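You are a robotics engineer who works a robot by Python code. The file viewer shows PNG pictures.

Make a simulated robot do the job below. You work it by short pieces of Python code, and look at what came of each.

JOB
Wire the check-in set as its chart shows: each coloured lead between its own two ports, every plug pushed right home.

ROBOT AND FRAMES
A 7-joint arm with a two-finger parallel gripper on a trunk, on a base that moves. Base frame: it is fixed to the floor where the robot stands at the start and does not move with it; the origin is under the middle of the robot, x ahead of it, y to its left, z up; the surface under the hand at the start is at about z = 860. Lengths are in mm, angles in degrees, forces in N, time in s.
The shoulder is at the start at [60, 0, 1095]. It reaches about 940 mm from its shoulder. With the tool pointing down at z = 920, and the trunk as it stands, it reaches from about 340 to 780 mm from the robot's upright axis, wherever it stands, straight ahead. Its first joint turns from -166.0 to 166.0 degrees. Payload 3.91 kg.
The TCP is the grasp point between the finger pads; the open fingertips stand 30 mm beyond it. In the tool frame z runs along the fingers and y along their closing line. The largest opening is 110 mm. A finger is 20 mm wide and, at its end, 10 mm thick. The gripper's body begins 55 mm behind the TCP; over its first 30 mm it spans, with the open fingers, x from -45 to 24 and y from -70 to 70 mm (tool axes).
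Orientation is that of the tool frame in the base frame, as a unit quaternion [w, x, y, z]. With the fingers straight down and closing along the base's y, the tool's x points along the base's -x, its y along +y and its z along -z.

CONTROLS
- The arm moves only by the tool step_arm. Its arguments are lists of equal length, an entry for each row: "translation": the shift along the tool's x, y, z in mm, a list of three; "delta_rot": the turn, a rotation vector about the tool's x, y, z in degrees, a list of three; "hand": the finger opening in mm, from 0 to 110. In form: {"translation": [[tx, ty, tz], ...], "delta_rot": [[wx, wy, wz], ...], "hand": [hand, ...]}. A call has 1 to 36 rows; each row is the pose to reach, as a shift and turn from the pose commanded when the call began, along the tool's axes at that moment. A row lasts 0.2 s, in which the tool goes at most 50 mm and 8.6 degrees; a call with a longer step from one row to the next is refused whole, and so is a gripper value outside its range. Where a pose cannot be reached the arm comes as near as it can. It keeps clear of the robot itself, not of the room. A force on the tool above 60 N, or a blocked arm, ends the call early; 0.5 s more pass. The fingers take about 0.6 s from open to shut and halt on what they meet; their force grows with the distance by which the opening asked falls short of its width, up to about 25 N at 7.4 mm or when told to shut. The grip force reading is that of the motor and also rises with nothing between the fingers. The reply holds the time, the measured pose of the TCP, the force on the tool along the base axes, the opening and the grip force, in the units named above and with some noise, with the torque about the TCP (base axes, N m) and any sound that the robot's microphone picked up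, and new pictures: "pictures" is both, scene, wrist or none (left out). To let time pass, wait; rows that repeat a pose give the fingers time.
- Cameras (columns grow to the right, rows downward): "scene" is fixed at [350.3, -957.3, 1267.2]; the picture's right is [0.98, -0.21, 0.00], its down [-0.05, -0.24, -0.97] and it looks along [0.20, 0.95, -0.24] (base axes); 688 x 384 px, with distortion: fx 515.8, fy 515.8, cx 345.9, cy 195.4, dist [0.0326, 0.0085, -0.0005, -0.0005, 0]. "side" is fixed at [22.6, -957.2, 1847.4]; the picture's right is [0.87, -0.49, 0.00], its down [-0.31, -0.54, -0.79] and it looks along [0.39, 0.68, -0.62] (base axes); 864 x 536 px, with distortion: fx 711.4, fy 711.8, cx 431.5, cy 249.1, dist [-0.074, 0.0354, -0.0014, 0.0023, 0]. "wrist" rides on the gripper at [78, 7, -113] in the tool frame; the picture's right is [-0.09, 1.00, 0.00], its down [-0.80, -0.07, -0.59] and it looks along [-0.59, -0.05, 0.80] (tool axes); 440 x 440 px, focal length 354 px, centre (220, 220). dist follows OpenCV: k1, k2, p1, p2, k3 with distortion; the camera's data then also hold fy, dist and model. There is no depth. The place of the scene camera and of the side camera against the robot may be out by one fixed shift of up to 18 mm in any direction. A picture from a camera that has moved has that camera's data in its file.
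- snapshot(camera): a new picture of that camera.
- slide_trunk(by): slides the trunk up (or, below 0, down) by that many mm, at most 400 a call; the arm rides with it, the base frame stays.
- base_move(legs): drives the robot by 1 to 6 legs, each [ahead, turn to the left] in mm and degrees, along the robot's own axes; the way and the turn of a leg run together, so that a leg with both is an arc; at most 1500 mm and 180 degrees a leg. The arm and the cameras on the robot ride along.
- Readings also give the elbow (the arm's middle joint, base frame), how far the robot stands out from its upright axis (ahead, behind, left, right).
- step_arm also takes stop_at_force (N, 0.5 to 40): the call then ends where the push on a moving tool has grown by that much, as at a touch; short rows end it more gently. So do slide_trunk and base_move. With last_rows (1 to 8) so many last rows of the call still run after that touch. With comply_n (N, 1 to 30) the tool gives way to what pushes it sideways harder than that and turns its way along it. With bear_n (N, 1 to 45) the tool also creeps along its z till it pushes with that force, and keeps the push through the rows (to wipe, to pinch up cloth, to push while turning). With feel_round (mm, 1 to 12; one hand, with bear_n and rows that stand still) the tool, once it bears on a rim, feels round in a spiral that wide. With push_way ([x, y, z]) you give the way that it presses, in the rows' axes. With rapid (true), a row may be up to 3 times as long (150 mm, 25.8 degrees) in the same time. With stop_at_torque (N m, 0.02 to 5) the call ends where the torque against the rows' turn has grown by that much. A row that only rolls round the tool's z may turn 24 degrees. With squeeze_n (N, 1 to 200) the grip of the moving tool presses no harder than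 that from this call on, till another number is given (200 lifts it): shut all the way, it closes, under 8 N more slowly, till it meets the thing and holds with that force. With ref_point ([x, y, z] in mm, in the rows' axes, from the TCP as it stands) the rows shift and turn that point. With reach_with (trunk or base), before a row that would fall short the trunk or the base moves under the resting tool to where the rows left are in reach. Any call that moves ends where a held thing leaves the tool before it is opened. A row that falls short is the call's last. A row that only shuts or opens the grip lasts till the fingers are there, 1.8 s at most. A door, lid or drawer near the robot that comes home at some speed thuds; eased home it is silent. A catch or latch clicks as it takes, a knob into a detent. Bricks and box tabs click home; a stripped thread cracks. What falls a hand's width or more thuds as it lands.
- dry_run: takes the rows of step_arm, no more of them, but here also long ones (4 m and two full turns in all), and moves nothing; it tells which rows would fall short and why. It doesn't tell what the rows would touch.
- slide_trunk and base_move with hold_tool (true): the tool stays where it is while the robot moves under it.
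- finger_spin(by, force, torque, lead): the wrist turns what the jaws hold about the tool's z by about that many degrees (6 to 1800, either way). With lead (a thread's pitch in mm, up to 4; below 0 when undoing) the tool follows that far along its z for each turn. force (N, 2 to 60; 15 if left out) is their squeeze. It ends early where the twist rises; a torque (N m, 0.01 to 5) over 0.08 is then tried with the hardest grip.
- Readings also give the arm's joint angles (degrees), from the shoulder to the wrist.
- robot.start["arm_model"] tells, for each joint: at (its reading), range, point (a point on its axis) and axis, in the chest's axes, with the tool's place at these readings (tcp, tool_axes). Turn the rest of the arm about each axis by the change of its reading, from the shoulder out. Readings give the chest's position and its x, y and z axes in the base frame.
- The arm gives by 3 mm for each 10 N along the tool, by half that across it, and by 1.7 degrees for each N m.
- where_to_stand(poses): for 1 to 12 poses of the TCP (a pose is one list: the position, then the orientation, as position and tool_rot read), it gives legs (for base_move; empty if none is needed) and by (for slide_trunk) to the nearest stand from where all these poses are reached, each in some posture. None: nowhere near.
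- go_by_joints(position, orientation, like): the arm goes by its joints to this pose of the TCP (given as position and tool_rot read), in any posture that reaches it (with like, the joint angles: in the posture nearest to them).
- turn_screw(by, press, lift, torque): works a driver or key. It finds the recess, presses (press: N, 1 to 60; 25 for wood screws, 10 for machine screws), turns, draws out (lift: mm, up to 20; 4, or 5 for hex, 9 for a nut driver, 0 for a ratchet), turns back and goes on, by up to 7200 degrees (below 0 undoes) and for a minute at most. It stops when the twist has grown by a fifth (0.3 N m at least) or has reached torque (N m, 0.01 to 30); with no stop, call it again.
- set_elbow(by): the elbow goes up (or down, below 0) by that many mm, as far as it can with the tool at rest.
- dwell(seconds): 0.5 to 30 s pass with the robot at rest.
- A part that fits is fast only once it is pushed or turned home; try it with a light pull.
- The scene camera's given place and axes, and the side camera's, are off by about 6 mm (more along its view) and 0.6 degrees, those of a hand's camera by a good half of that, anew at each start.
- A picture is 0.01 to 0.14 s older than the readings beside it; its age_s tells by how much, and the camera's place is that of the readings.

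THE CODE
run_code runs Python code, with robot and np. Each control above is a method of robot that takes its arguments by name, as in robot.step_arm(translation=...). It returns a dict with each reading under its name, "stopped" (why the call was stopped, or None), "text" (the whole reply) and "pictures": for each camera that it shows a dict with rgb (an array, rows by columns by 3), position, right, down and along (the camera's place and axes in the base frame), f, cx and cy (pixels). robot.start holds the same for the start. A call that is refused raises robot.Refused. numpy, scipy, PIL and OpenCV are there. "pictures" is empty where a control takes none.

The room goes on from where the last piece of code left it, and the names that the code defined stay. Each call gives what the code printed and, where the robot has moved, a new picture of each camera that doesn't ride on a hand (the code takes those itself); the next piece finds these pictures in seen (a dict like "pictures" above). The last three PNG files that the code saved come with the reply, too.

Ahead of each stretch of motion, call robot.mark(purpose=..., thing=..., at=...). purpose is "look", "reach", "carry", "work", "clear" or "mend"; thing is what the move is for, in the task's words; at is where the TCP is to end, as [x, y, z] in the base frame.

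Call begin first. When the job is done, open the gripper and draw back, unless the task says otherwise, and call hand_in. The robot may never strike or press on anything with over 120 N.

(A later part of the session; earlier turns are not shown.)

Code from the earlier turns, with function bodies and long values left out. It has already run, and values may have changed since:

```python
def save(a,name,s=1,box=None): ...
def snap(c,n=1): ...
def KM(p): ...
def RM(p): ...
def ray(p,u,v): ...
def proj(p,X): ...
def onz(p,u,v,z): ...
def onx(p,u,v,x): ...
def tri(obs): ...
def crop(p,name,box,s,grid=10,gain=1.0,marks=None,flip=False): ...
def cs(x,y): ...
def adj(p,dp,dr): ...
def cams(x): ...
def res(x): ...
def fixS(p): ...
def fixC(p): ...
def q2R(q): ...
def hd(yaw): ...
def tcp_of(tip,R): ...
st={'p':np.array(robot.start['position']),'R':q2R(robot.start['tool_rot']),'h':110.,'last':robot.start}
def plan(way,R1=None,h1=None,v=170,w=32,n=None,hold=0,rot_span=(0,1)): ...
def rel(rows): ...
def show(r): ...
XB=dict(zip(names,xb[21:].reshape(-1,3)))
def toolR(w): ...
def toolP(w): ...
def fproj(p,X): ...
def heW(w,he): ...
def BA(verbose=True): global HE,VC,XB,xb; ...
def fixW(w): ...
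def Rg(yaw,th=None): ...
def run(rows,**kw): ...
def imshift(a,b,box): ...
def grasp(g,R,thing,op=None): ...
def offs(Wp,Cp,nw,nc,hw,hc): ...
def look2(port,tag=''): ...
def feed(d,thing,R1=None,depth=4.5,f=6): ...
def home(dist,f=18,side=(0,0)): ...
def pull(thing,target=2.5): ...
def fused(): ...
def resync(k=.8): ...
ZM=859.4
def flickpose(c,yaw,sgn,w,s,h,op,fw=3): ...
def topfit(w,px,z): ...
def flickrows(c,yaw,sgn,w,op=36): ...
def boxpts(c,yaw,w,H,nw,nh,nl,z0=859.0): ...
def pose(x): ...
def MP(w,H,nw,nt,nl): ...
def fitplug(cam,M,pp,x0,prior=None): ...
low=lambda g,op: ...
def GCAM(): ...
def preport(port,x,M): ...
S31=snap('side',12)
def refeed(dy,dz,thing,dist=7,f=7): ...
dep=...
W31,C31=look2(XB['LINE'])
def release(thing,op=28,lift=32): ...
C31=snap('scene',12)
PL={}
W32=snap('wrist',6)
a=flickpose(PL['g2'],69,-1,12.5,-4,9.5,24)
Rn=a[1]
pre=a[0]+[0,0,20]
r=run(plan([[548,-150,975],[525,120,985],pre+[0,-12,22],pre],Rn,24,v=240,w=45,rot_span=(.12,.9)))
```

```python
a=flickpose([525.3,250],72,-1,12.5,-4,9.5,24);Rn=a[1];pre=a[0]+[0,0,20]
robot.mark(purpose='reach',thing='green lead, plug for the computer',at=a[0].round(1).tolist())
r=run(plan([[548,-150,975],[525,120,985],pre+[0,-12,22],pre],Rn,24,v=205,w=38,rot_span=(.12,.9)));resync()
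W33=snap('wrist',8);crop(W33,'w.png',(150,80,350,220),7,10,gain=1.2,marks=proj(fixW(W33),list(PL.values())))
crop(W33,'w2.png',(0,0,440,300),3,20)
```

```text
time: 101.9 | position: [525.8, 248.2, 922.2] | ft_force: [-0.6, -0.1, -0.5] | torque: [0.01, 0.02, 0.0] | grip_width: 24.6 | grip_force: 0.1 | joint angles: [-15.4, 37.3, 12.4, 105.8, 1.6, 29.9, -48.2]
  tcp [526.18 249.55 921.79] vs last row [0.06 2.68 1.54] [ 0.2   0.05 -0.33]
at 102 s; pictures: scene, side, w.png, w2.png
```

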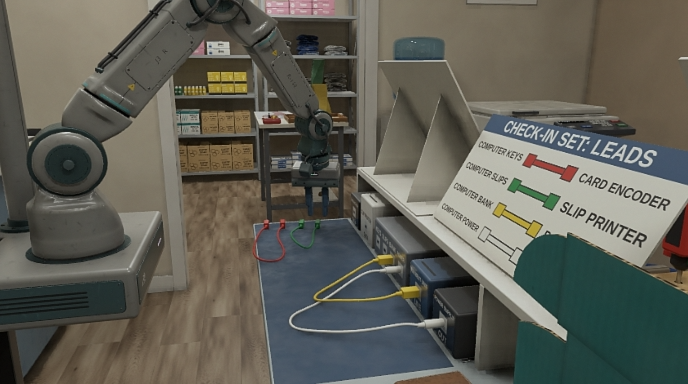

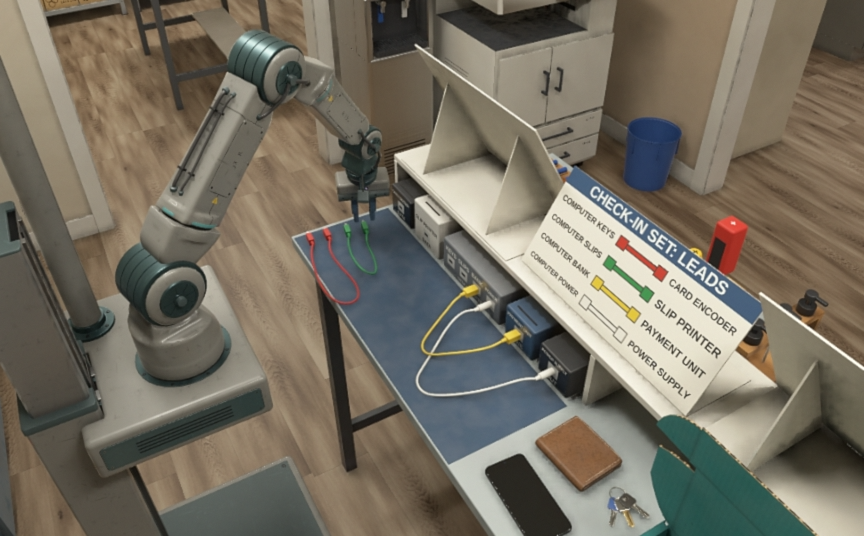

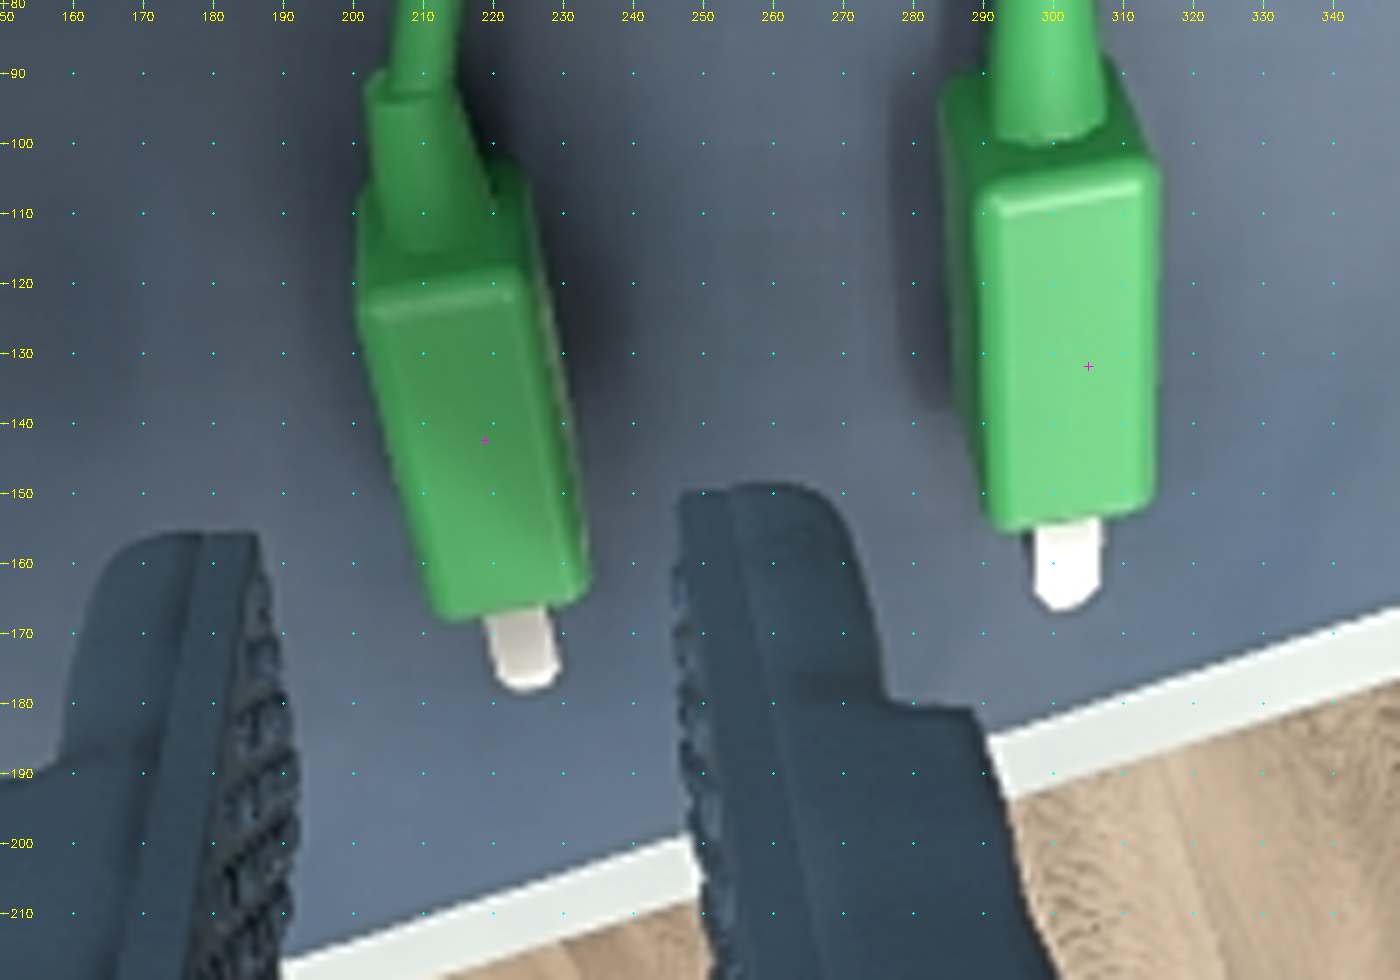

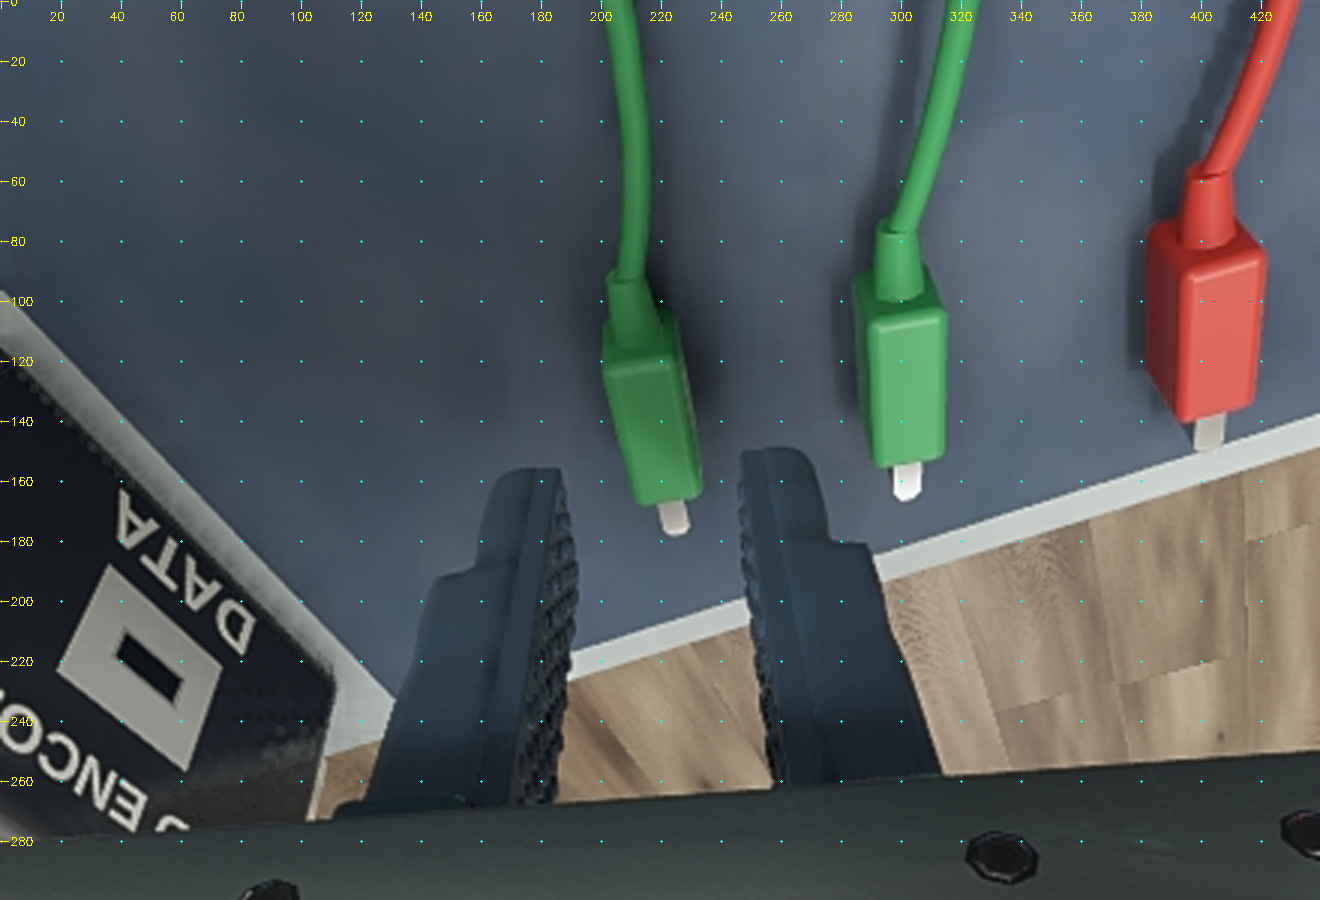

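```python
c,yaw=topfit(W33,[(200.5,123.5),(226,119.5),(233.3,165),(211,169)],875)
c1,yaw1=topfit(W33,[(289,108),(315.5,104),(314.3,152),(290.3,156)],875)
cr2,yawr2=topfit(W33,[(394.5,90),(422,83.5),(417.3,135),(392,141.5)],875)
def flickrows(c,yaw,sgn,w,op=24):
    return [flickpose(c,yaw,sgn,w,s,h,op) for s,h in[(-3,9.5),(0,10.2),(2,12),(4.5,13.8),(7.5,15.1),(11,15.8),(15,16),(18.5,16),(20.5,16)]]
rows=flickrows(c,yaw,-1,12)
robot.mark(purpose='work',thing='green lead, tip the plug onto its wide face',at=rows[-1][0].round(1).tolist())
r=run(plan([rows[0][0]],rows[0][1],24,n=4)+rows[1:]);resync(.6)
W34=snap('wrist',8);crop(W34,'w.png',(170,90,310,220),7,10,gain=1.3)
crop(W34,'w2.png',(0,0,440,300),3,20)
```

```text
centre [526.01 252.53 875.2 ] yaw 75.6 len 26.6 w 11.7 11.5
centre [486.97 261.54 875.2 ] yaw 76.5 len 26.4 w 11.5 11.7
centre [441.62 272.08 875.2 ] yaw 84.8 len 27.4 w 11.1 11.4
time: 104.6 | position: [552.8, 243.5, 907.0] | ft_force: [-0.7, -0.5, -0.1] | torque: [-0.02, 0.01, 0.01] | grip_width: 24.8 | grip_force: 0.0 | joint angles: [-13.0, 41.5, 13.6, 100.9, -0.2, 31.5, -52.9]
  tcp [551.94 242.18 907.27] vs last row [ 0.94 -1.13  0.51] [ 0.2  -0.25  0.11]
at 105 s; pictures: scene, side, w.png, w2.png
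```

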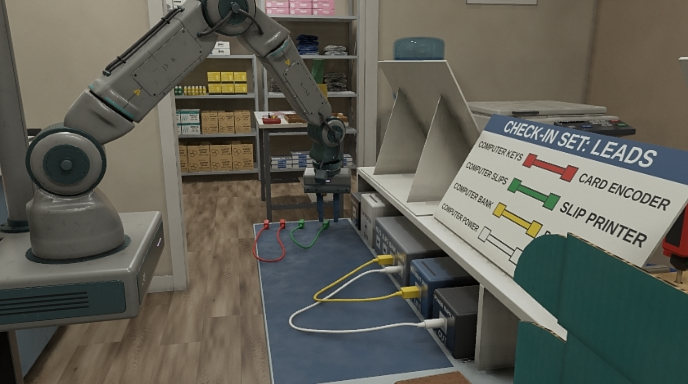

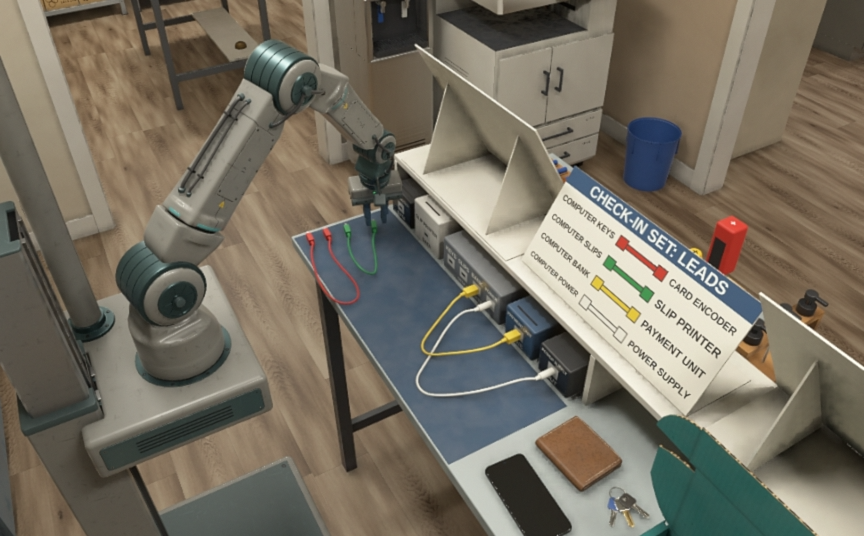

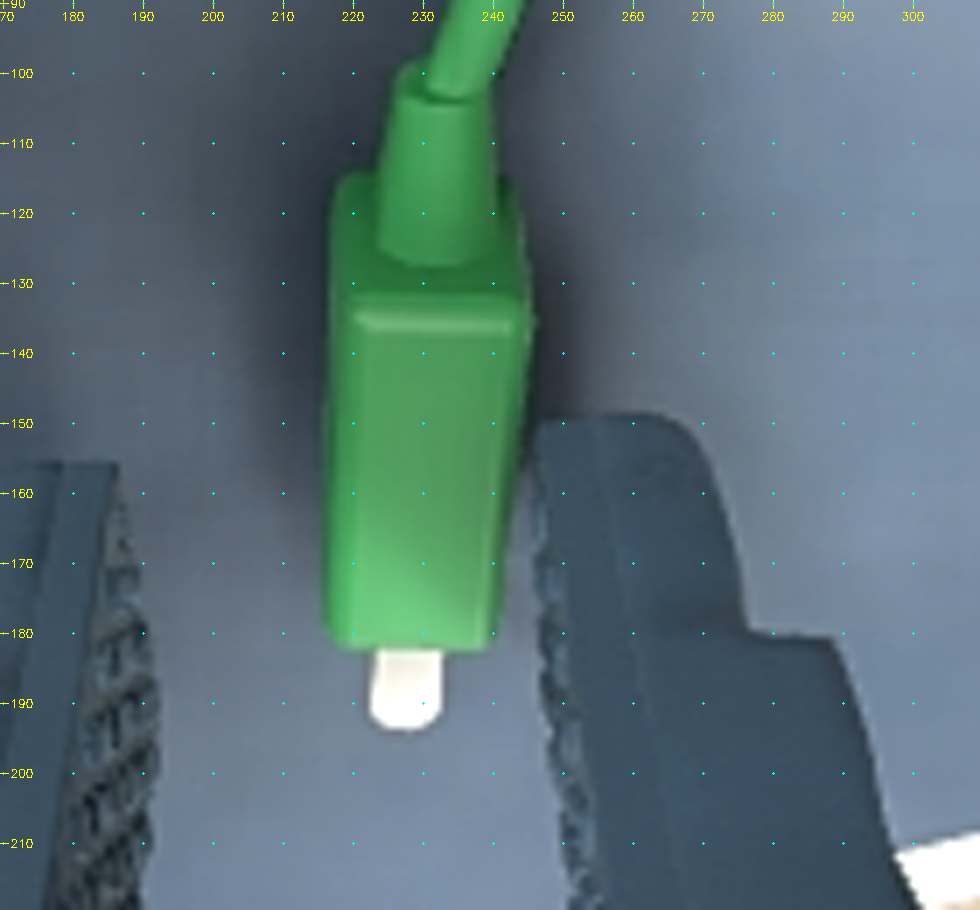

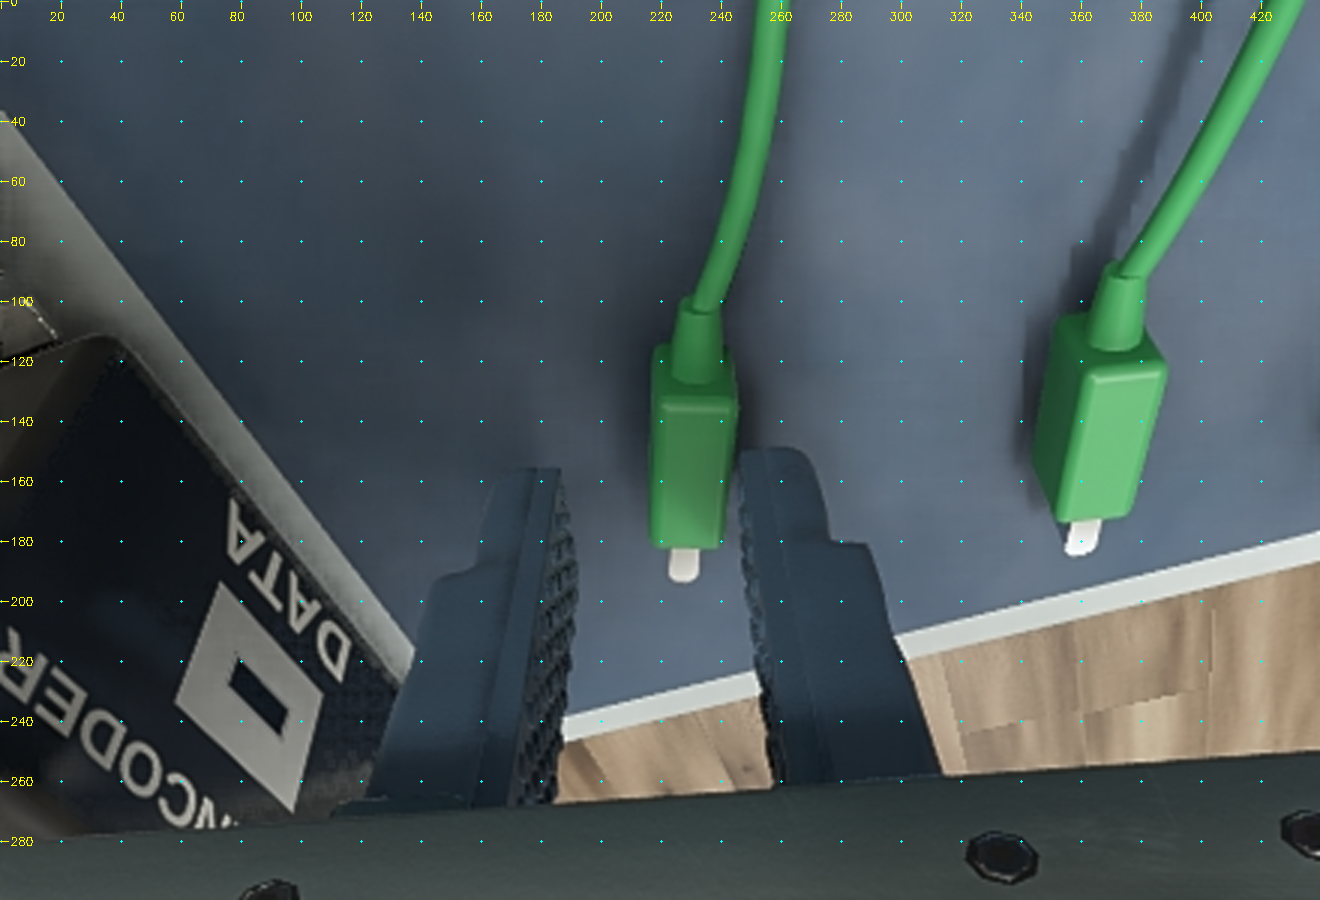

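```python
resync(.6)
c,yaw=topfit(W34,[(218,133.5),(246,134.5),(240.5,182.5),(216,182)],875)
def edgepose(c,yaw,sgn,w,x,h,op,fw=0):
    """lowest pad corner of the finger on side sgn (+1 left) at x beyond that side's edge of the plug, h above the mat"""
    R=Rg(yaw);P=np.array([c[0],c[1],ZM+h])+fw*hd(yaw)+sgn*hd(yaw+90)*(w/2+x)
    return P-R@[10,sgn*op/2,30],R,op
c=c+st['p']-fused()
a=edgepose(c,yaw,-1,12,-3.5,19.5,24.8)
robot.mark(purpose='mend',thing='green lead, roll the plug onto its wide face',at=(a[0]-[0,0,4]).round(1).tolist())
r=run(plan([st['p']+(a[0]-st['p'])*[.25,.25,1.1],a[0]],a[1],24,n=4))
r=run([(a[0]-[0,0,.7*i],a[1],24) for i in range(1,10)],stop_at_force=2)
print('corner',fused()+st['tR']@[10,-12.4,30])
W35=snap('wrist',8);crop(W35,'w.png',(140,90,280,220),7,10,gain=1.3)
```

```text
centre [546.56 245.55 874.98] yaw 68.3 len 26.8 w 11.8 11.6
time: 106.0 | position: [539.3, 250.6, 909.6] | ft_force: [-0.9, 0.3, -0.9] | torque: [0.01, 0.02, 0.0] | grip_width: 25.0 | grip_force: 0.1 | joint angles: [-16.9, 39.7, 10.6, 103.3, 1.5, 29.4, -44.7]
  tcp [539.99 252.61 910.24] vs last row [ 1.23 -0.44 -0.02] [-0.02 -0.09 -0.27]
time: 107.4 | position: [540.4, 251.5, 908.2] | ft_force: [-0.8, 0.1, 0.1] | torque: [0.03, -0.02, -0.01] | grip_width: 25.0 | grip_force: 0.0 | joint angles: [-16.9, 39.9, 10.6, 103.3, 1.4, 29.2, -44.8] | stopped in row 5: the force on the tool changed by as much as was asked; the commanded pose now lies on the row's line, as far along as the tool got
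  tcp [538.63 251.37 908.28] vs last row [-0.13 -1.69  4.33] [-0.16 -0.05 -0.15]
corner [548.88 243.09 876.92]
at 107 s; pictures: scene, side, w.png
```

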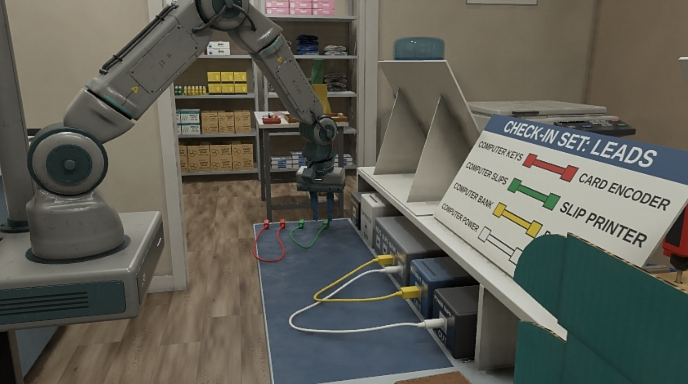

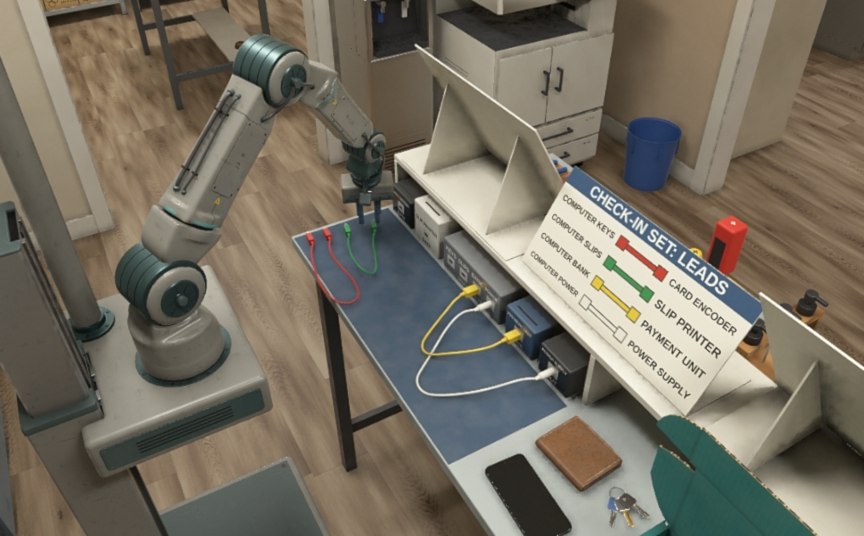

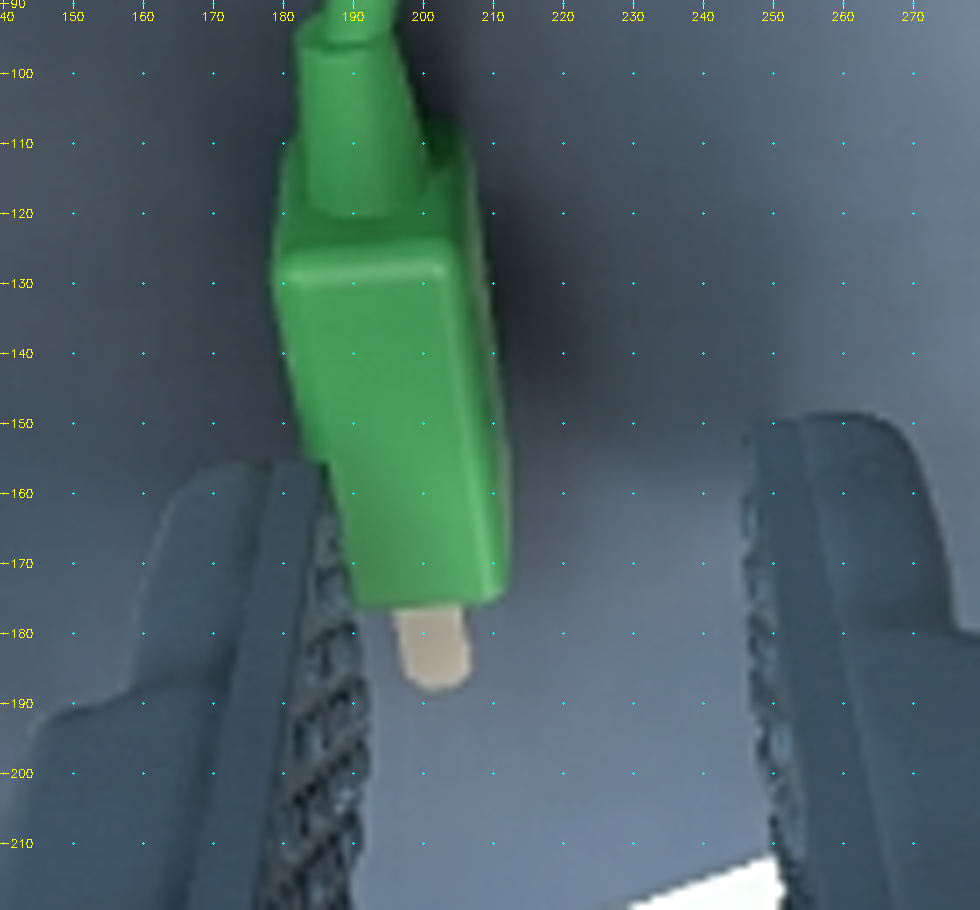

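```python
ARC=[(-1,15.4),(2,15.3),(5,14.6),(7.6,13.2),(9.4,11.2),(10.3,8.7),(10.6,6),(10.6,3.8),(10.6,2.4)]
def rollover(x0,sgn,yaw,thing,pre=[],op=None):
    p0=st['p'].copy();R=st['R'];L=sgn*hd(yaw+90);op=st['h'] if op is None else op
    rows=[(p0+L*(x-x0)+[0,0,h-16],R,op) for x,h in pre+ARC]
    robot.mark(purpose='work',thing=thing,at=rows[-1][0].round(1).tolist())
    return run(rows,stop_at_force=12)
r=rollover(-1.3,-1,yaw,'green lead, roll the plug onto its wide face',pre=[(-2.2,17),(-3.6,16.8),(-3.6,15.2)])
W36=snap('wrist',8);crop(W36,'w.png',(140,90,280,220),7,10,gain=1.3);crop(W36,'w2.png',(0,0,440,300),3,20)
```

```text
time: 110.2 | position: [551.1, 246.7, 893.0] | ft_force: [0.6, 0.5, -0.6] | torque: [0.03, 0.03, 0.01] | grip_width: 25.0 | grip_force: 0.1 | joint angles: [-16.0, 42.3, 10.6, 101.6, 1.1, 28.6, -45.7]
  tcp [550.12 246.63 894.87] vs last row [ 0.44 -0.35  0.19] [ 0.11 -0.02 -0.04]
at 110 s; pictures: scene, side, w.png, w2.png
```

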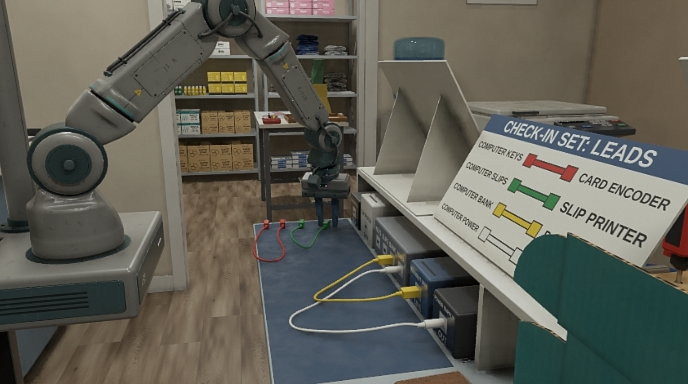

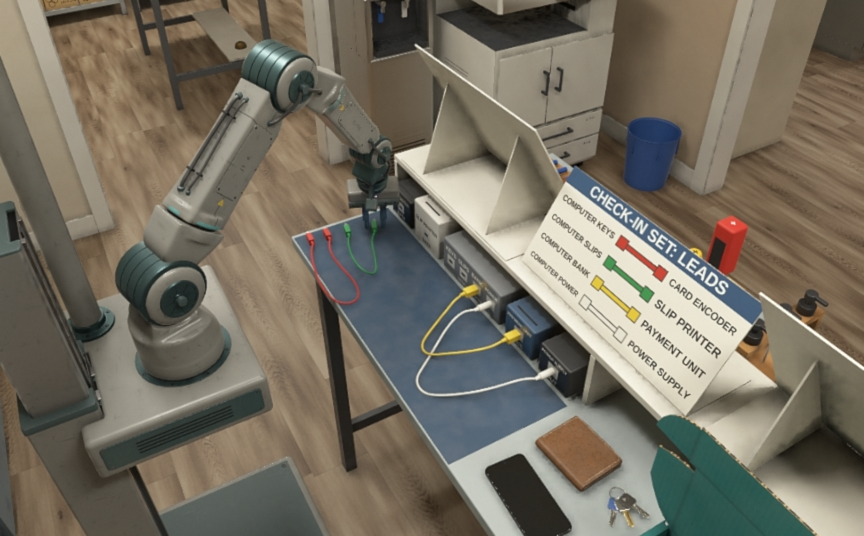

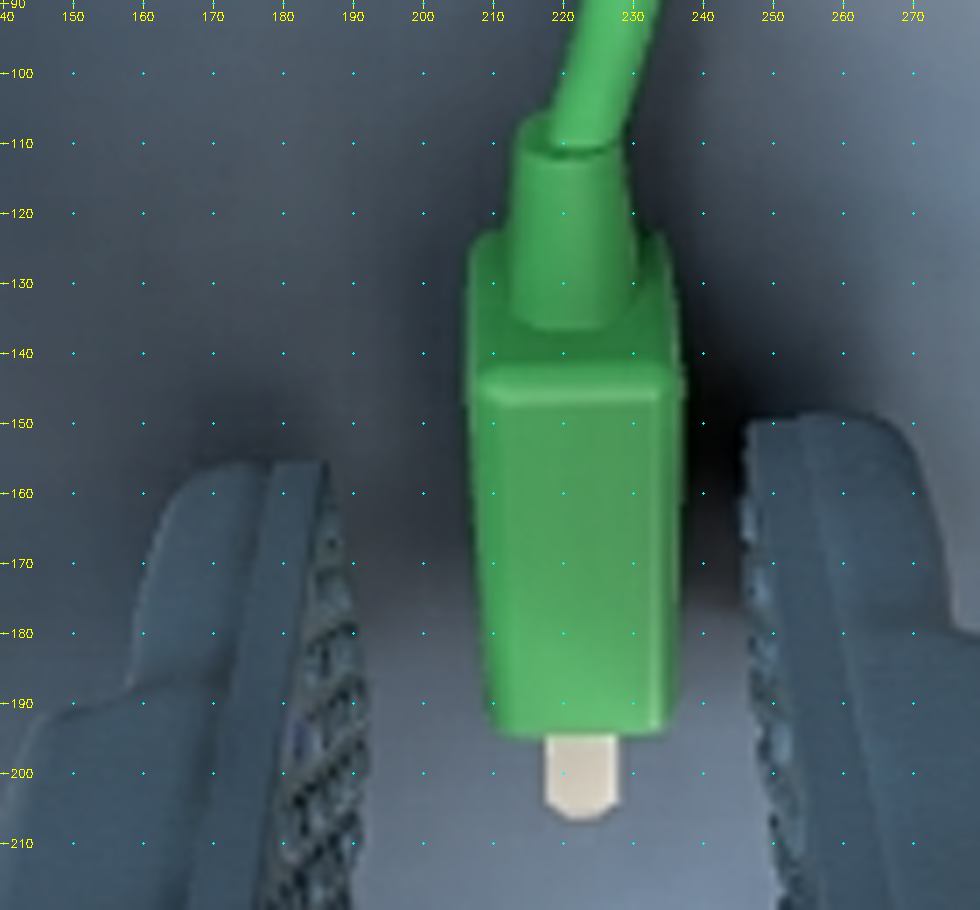

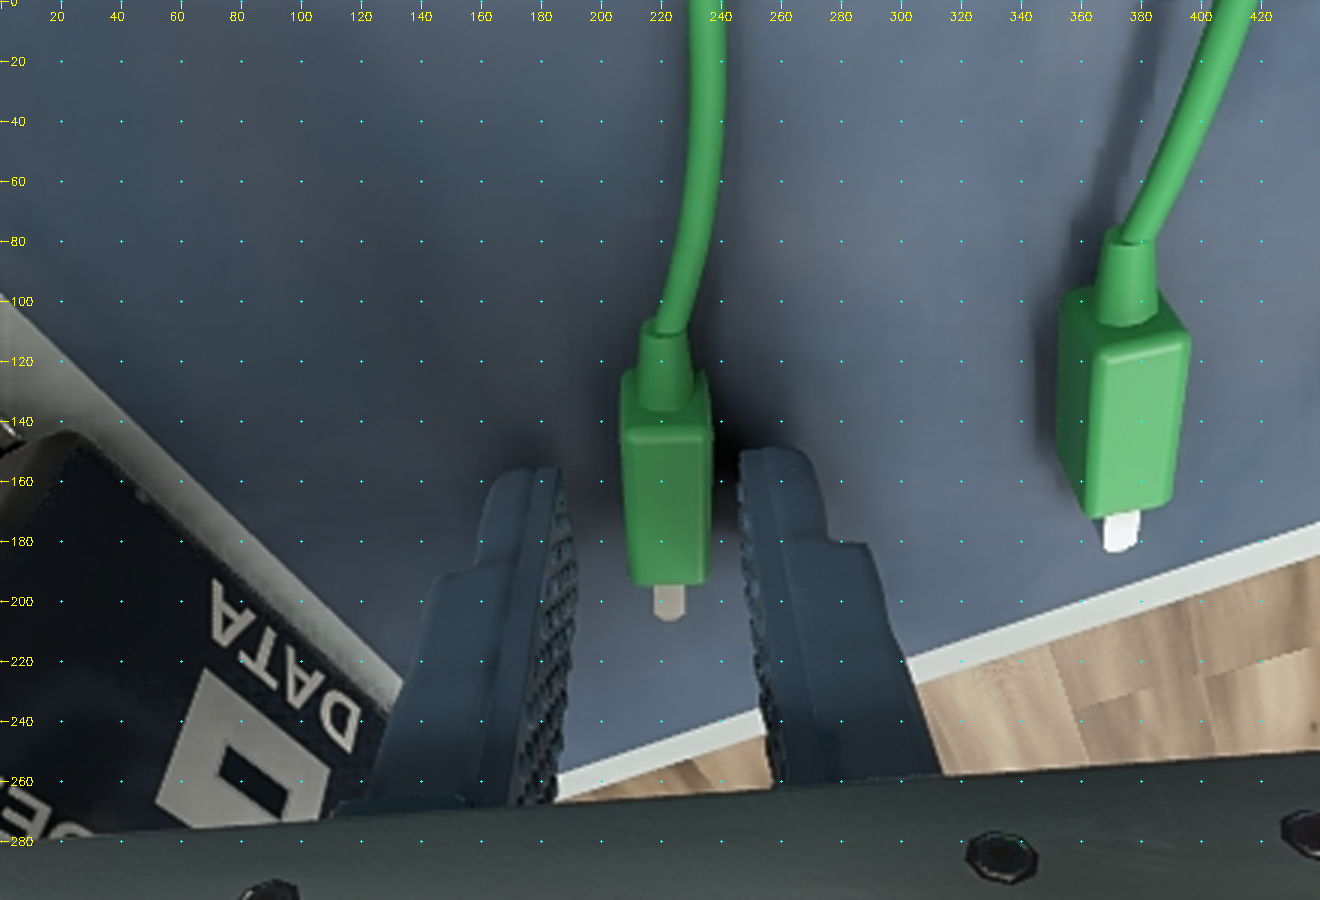

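```python
ZM=859.8;HP=17
resync(.6)
c,yaw=topfit(W36,[(206.3,144.5),(237.8,143.5),(236,194.3),(209.3,195.3)],875.5)
c=c+st['p']-fused()
a=edgepose(c,yaw,1,12,-5,19.8,25,fw=.5)
robot.mark(purpose='mend',thing='green lead, roll the plug onto its wide face',at=(a[0]-[0,0,3]).round(1).tolist())
r=run(plan([st['p']+(a[0]-st['p'])*[.1,.1,.92],a[0]],a[1],24,n=6))
W37=snap('wrist',8);crop(W37,'w.png',(180,90,300,210),7,10,gain=1.3)
```

```text
centre [546.65 244.63 874.56] yaw 63.9 len 26.8 w 12.1 11.8
time: 111.8 | position: [560.9, 245.1, 912.2] | ft_force: [1.1, 1.3, 0.1] | torque: [0.0, -0.01, -0.03] | grip_width: 25.0 | grip_force: 0.2 | joint angles: [-16.5, 40.9, 9.4, 100.1, 1.9, 31.0, -42.7]
  tcp [559.81 244.9  911.4 ] vs last row [0.92 1.14 0.44] [-0.19  0.02  0.38]
at 112 s; pictures: scene, side, w.png
```

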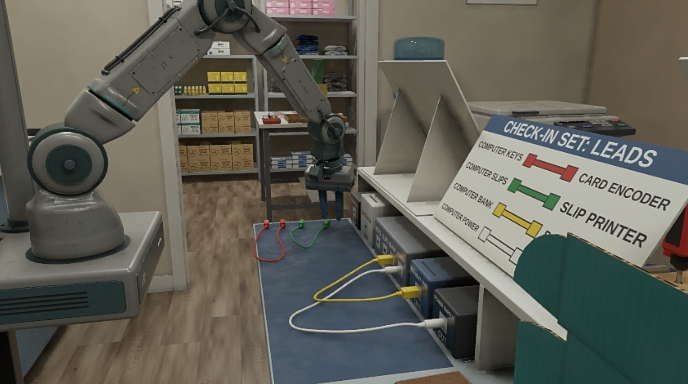

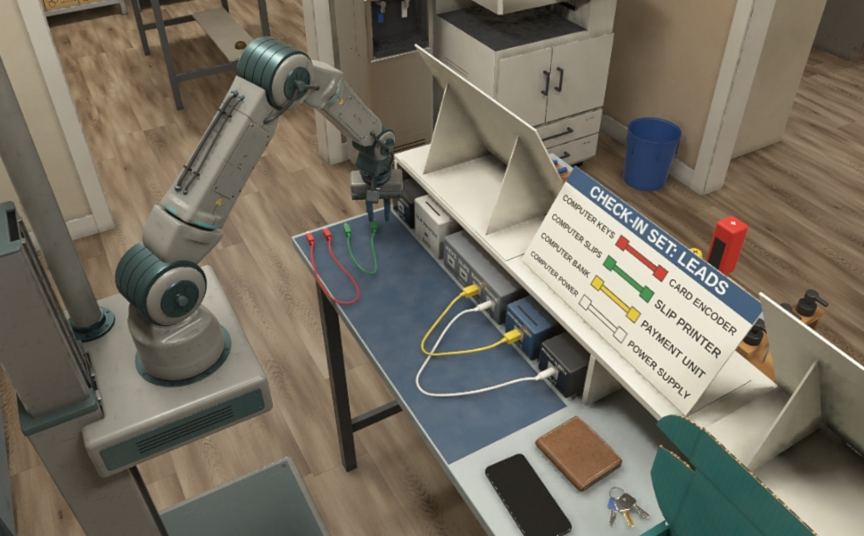

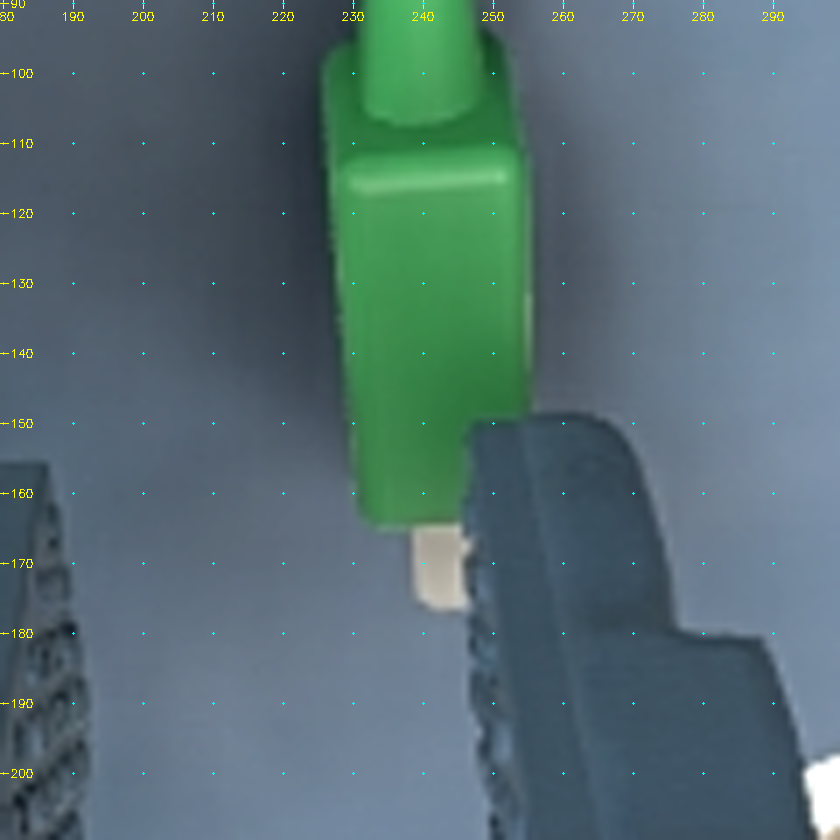

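```python
resync(.7)
R=st['R'];L=hd(yaw+90);P0=st['p'].copy()-2.5*hd(yaw)+3.9*L;P0[2]=908.2-HP   # TCP place at which the pad corner is on the pivot
def rp(x,h): return (P0+L*x+[0,0,h],R,24)
rows=[rp(-4.3,18),rp(-4.3,16.5),rp(-4.3,15.5),rp(-2,15.8),rp(.5,15.9),rp(3,15.6),rp(5,15.1),rp(5,15.1),rp(5,15.1)]
robot.mark(purpose='work',thing='green lead, roll the plug onto its wide face',at=rp(10,3)[0].round(1).tolist())
r=run(rows,stop_at_force=14)
W38=snap('wrist',8);crop(W38,'w.png',(180,90,300,210),7,10,gain=1.3);crop(W38,'w2.png',(0,0,440,300),3,20)
```

```text
time: 113.7 | position: [551.3, 246.7, 908.7] | ft_force: [-0.4, 0.9, 4.0] | mean force: [-0.75, 0.71, 3.8] | torque: [0.01, 0.06, -0.01] | grip_width: 25.2 | grip_force: 0.7 | joint angles: [-16.9, 40.5, 9.5, 101.9, 1.9, 29.6, -42.3]
  tcp [549.23 246.19 907.62] vs last row [-1.14 -0.21  1.32] [0.07 0.01 0.24]
at 115 s; pictures: scene, side, w.png, w2.png
```

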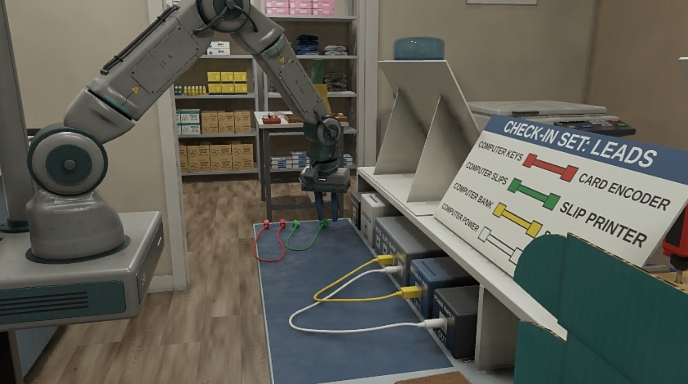

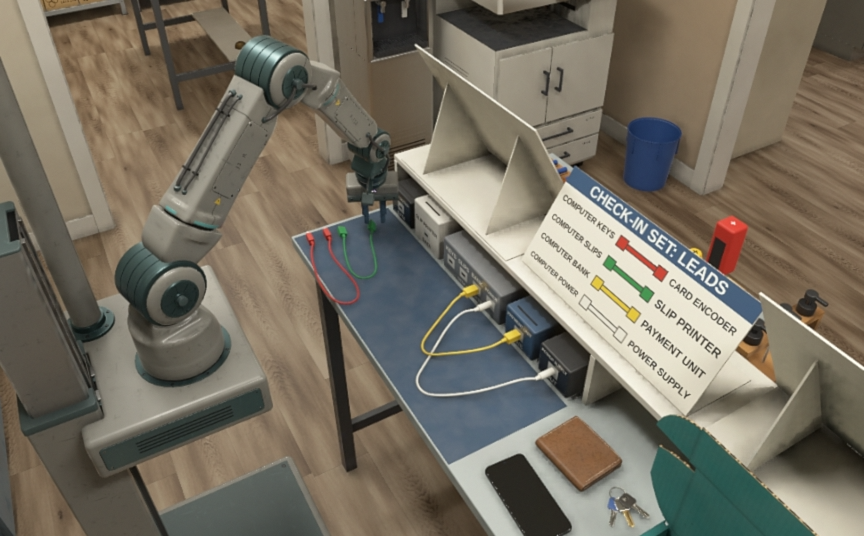

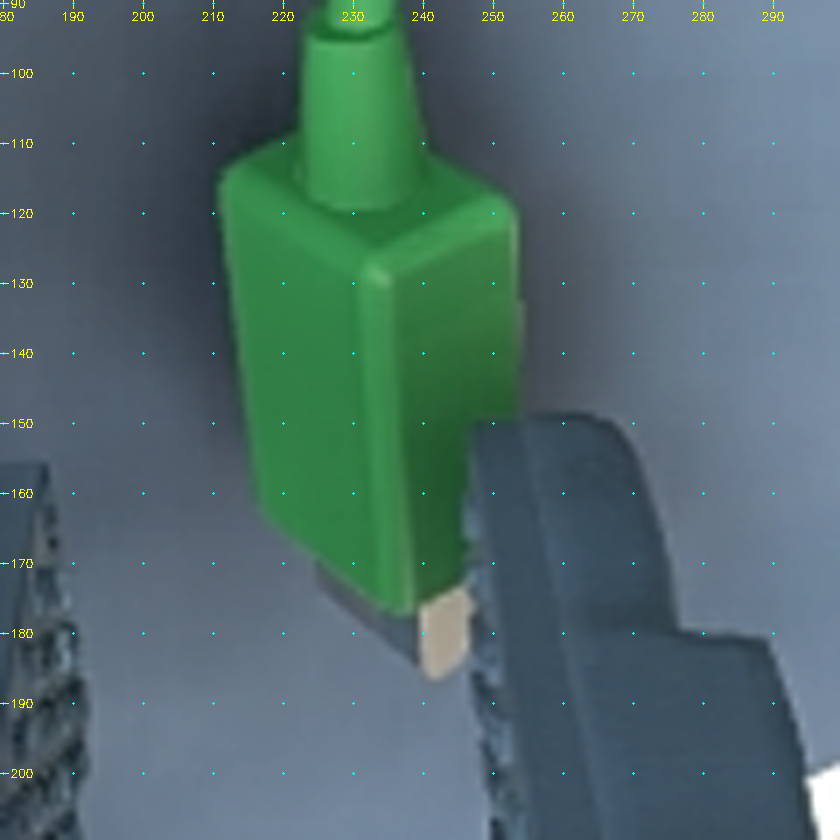

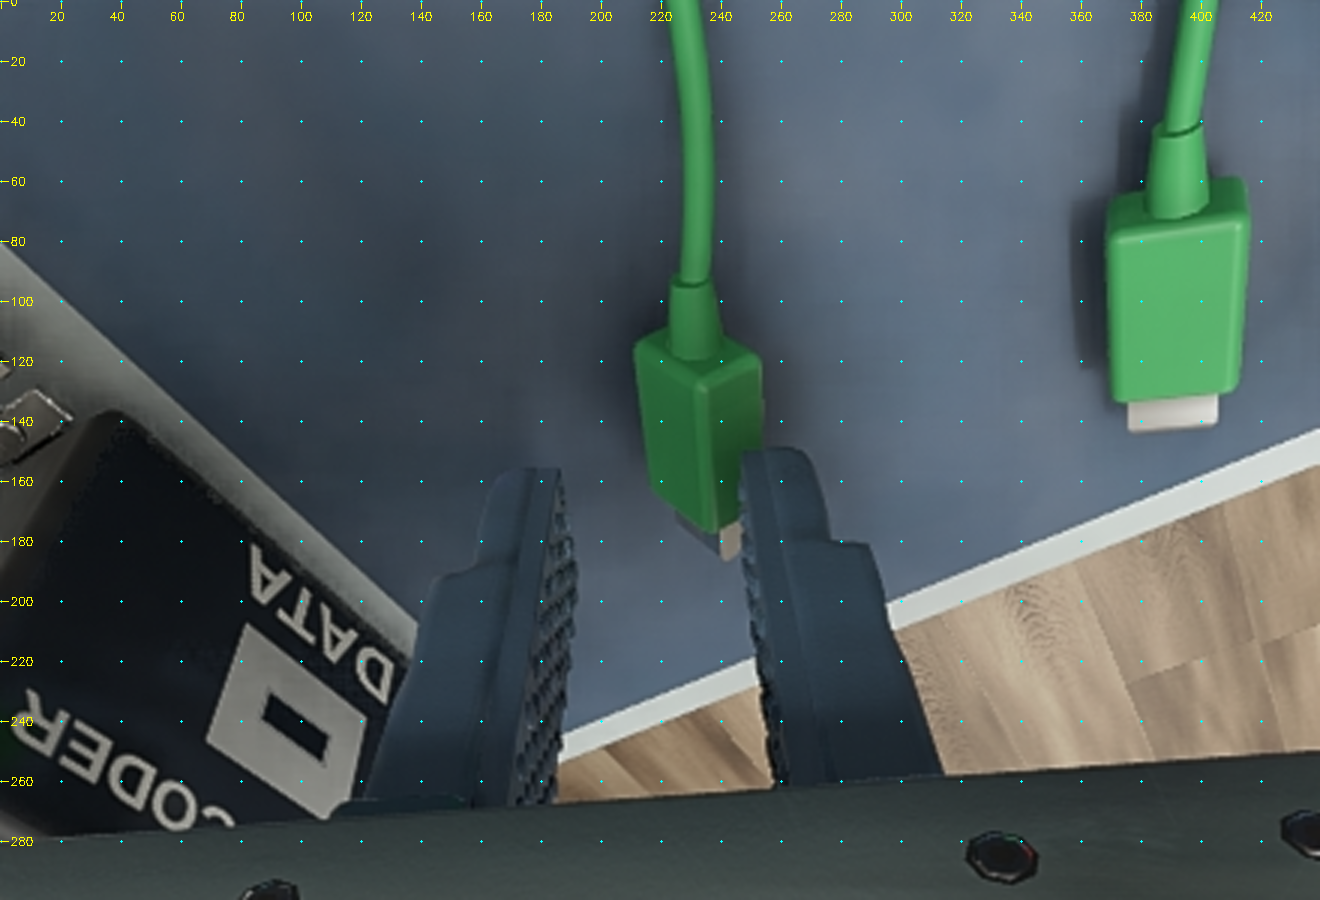

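```python
robot.mark(purpose='work',thing='green lead, roll the plug onto its wide face',at=rp(14,4.5)[0].round(1).tolist())
r=run([rp(7.5,14.1),rp(10,12.4),rp(12,10),rp(13.3,7.2),rp(14,4.5)],stop_at_force=12)
if not r['stopped']: resync(.6)
W39=snap('wrist',8);crop(W39,'w.png',(170,95,290,215),7,10,gain=1.3);crop(W39,'w2.png',(0,0,440,300),3,20)
```

```text
time: 115.9 | position: [545.5, 249.8, 896.6] | ft_force: [0.8, 0.0, 0.2] | torque: [0.03, 0.01, 0.0] | grip_width: 24.9 | grip_force: 0.1 | joint angles: [-17.8, 41.2, 9.2, 103.2, 1.8, 27.5, -41.5]
  tcp [541.43 249.66 895.72] vs last row [-0.86 -0.7   0.02] [-0.07 -0.    0.13]
at 116 s; pictures: scene, side, w.png, w2.png
```

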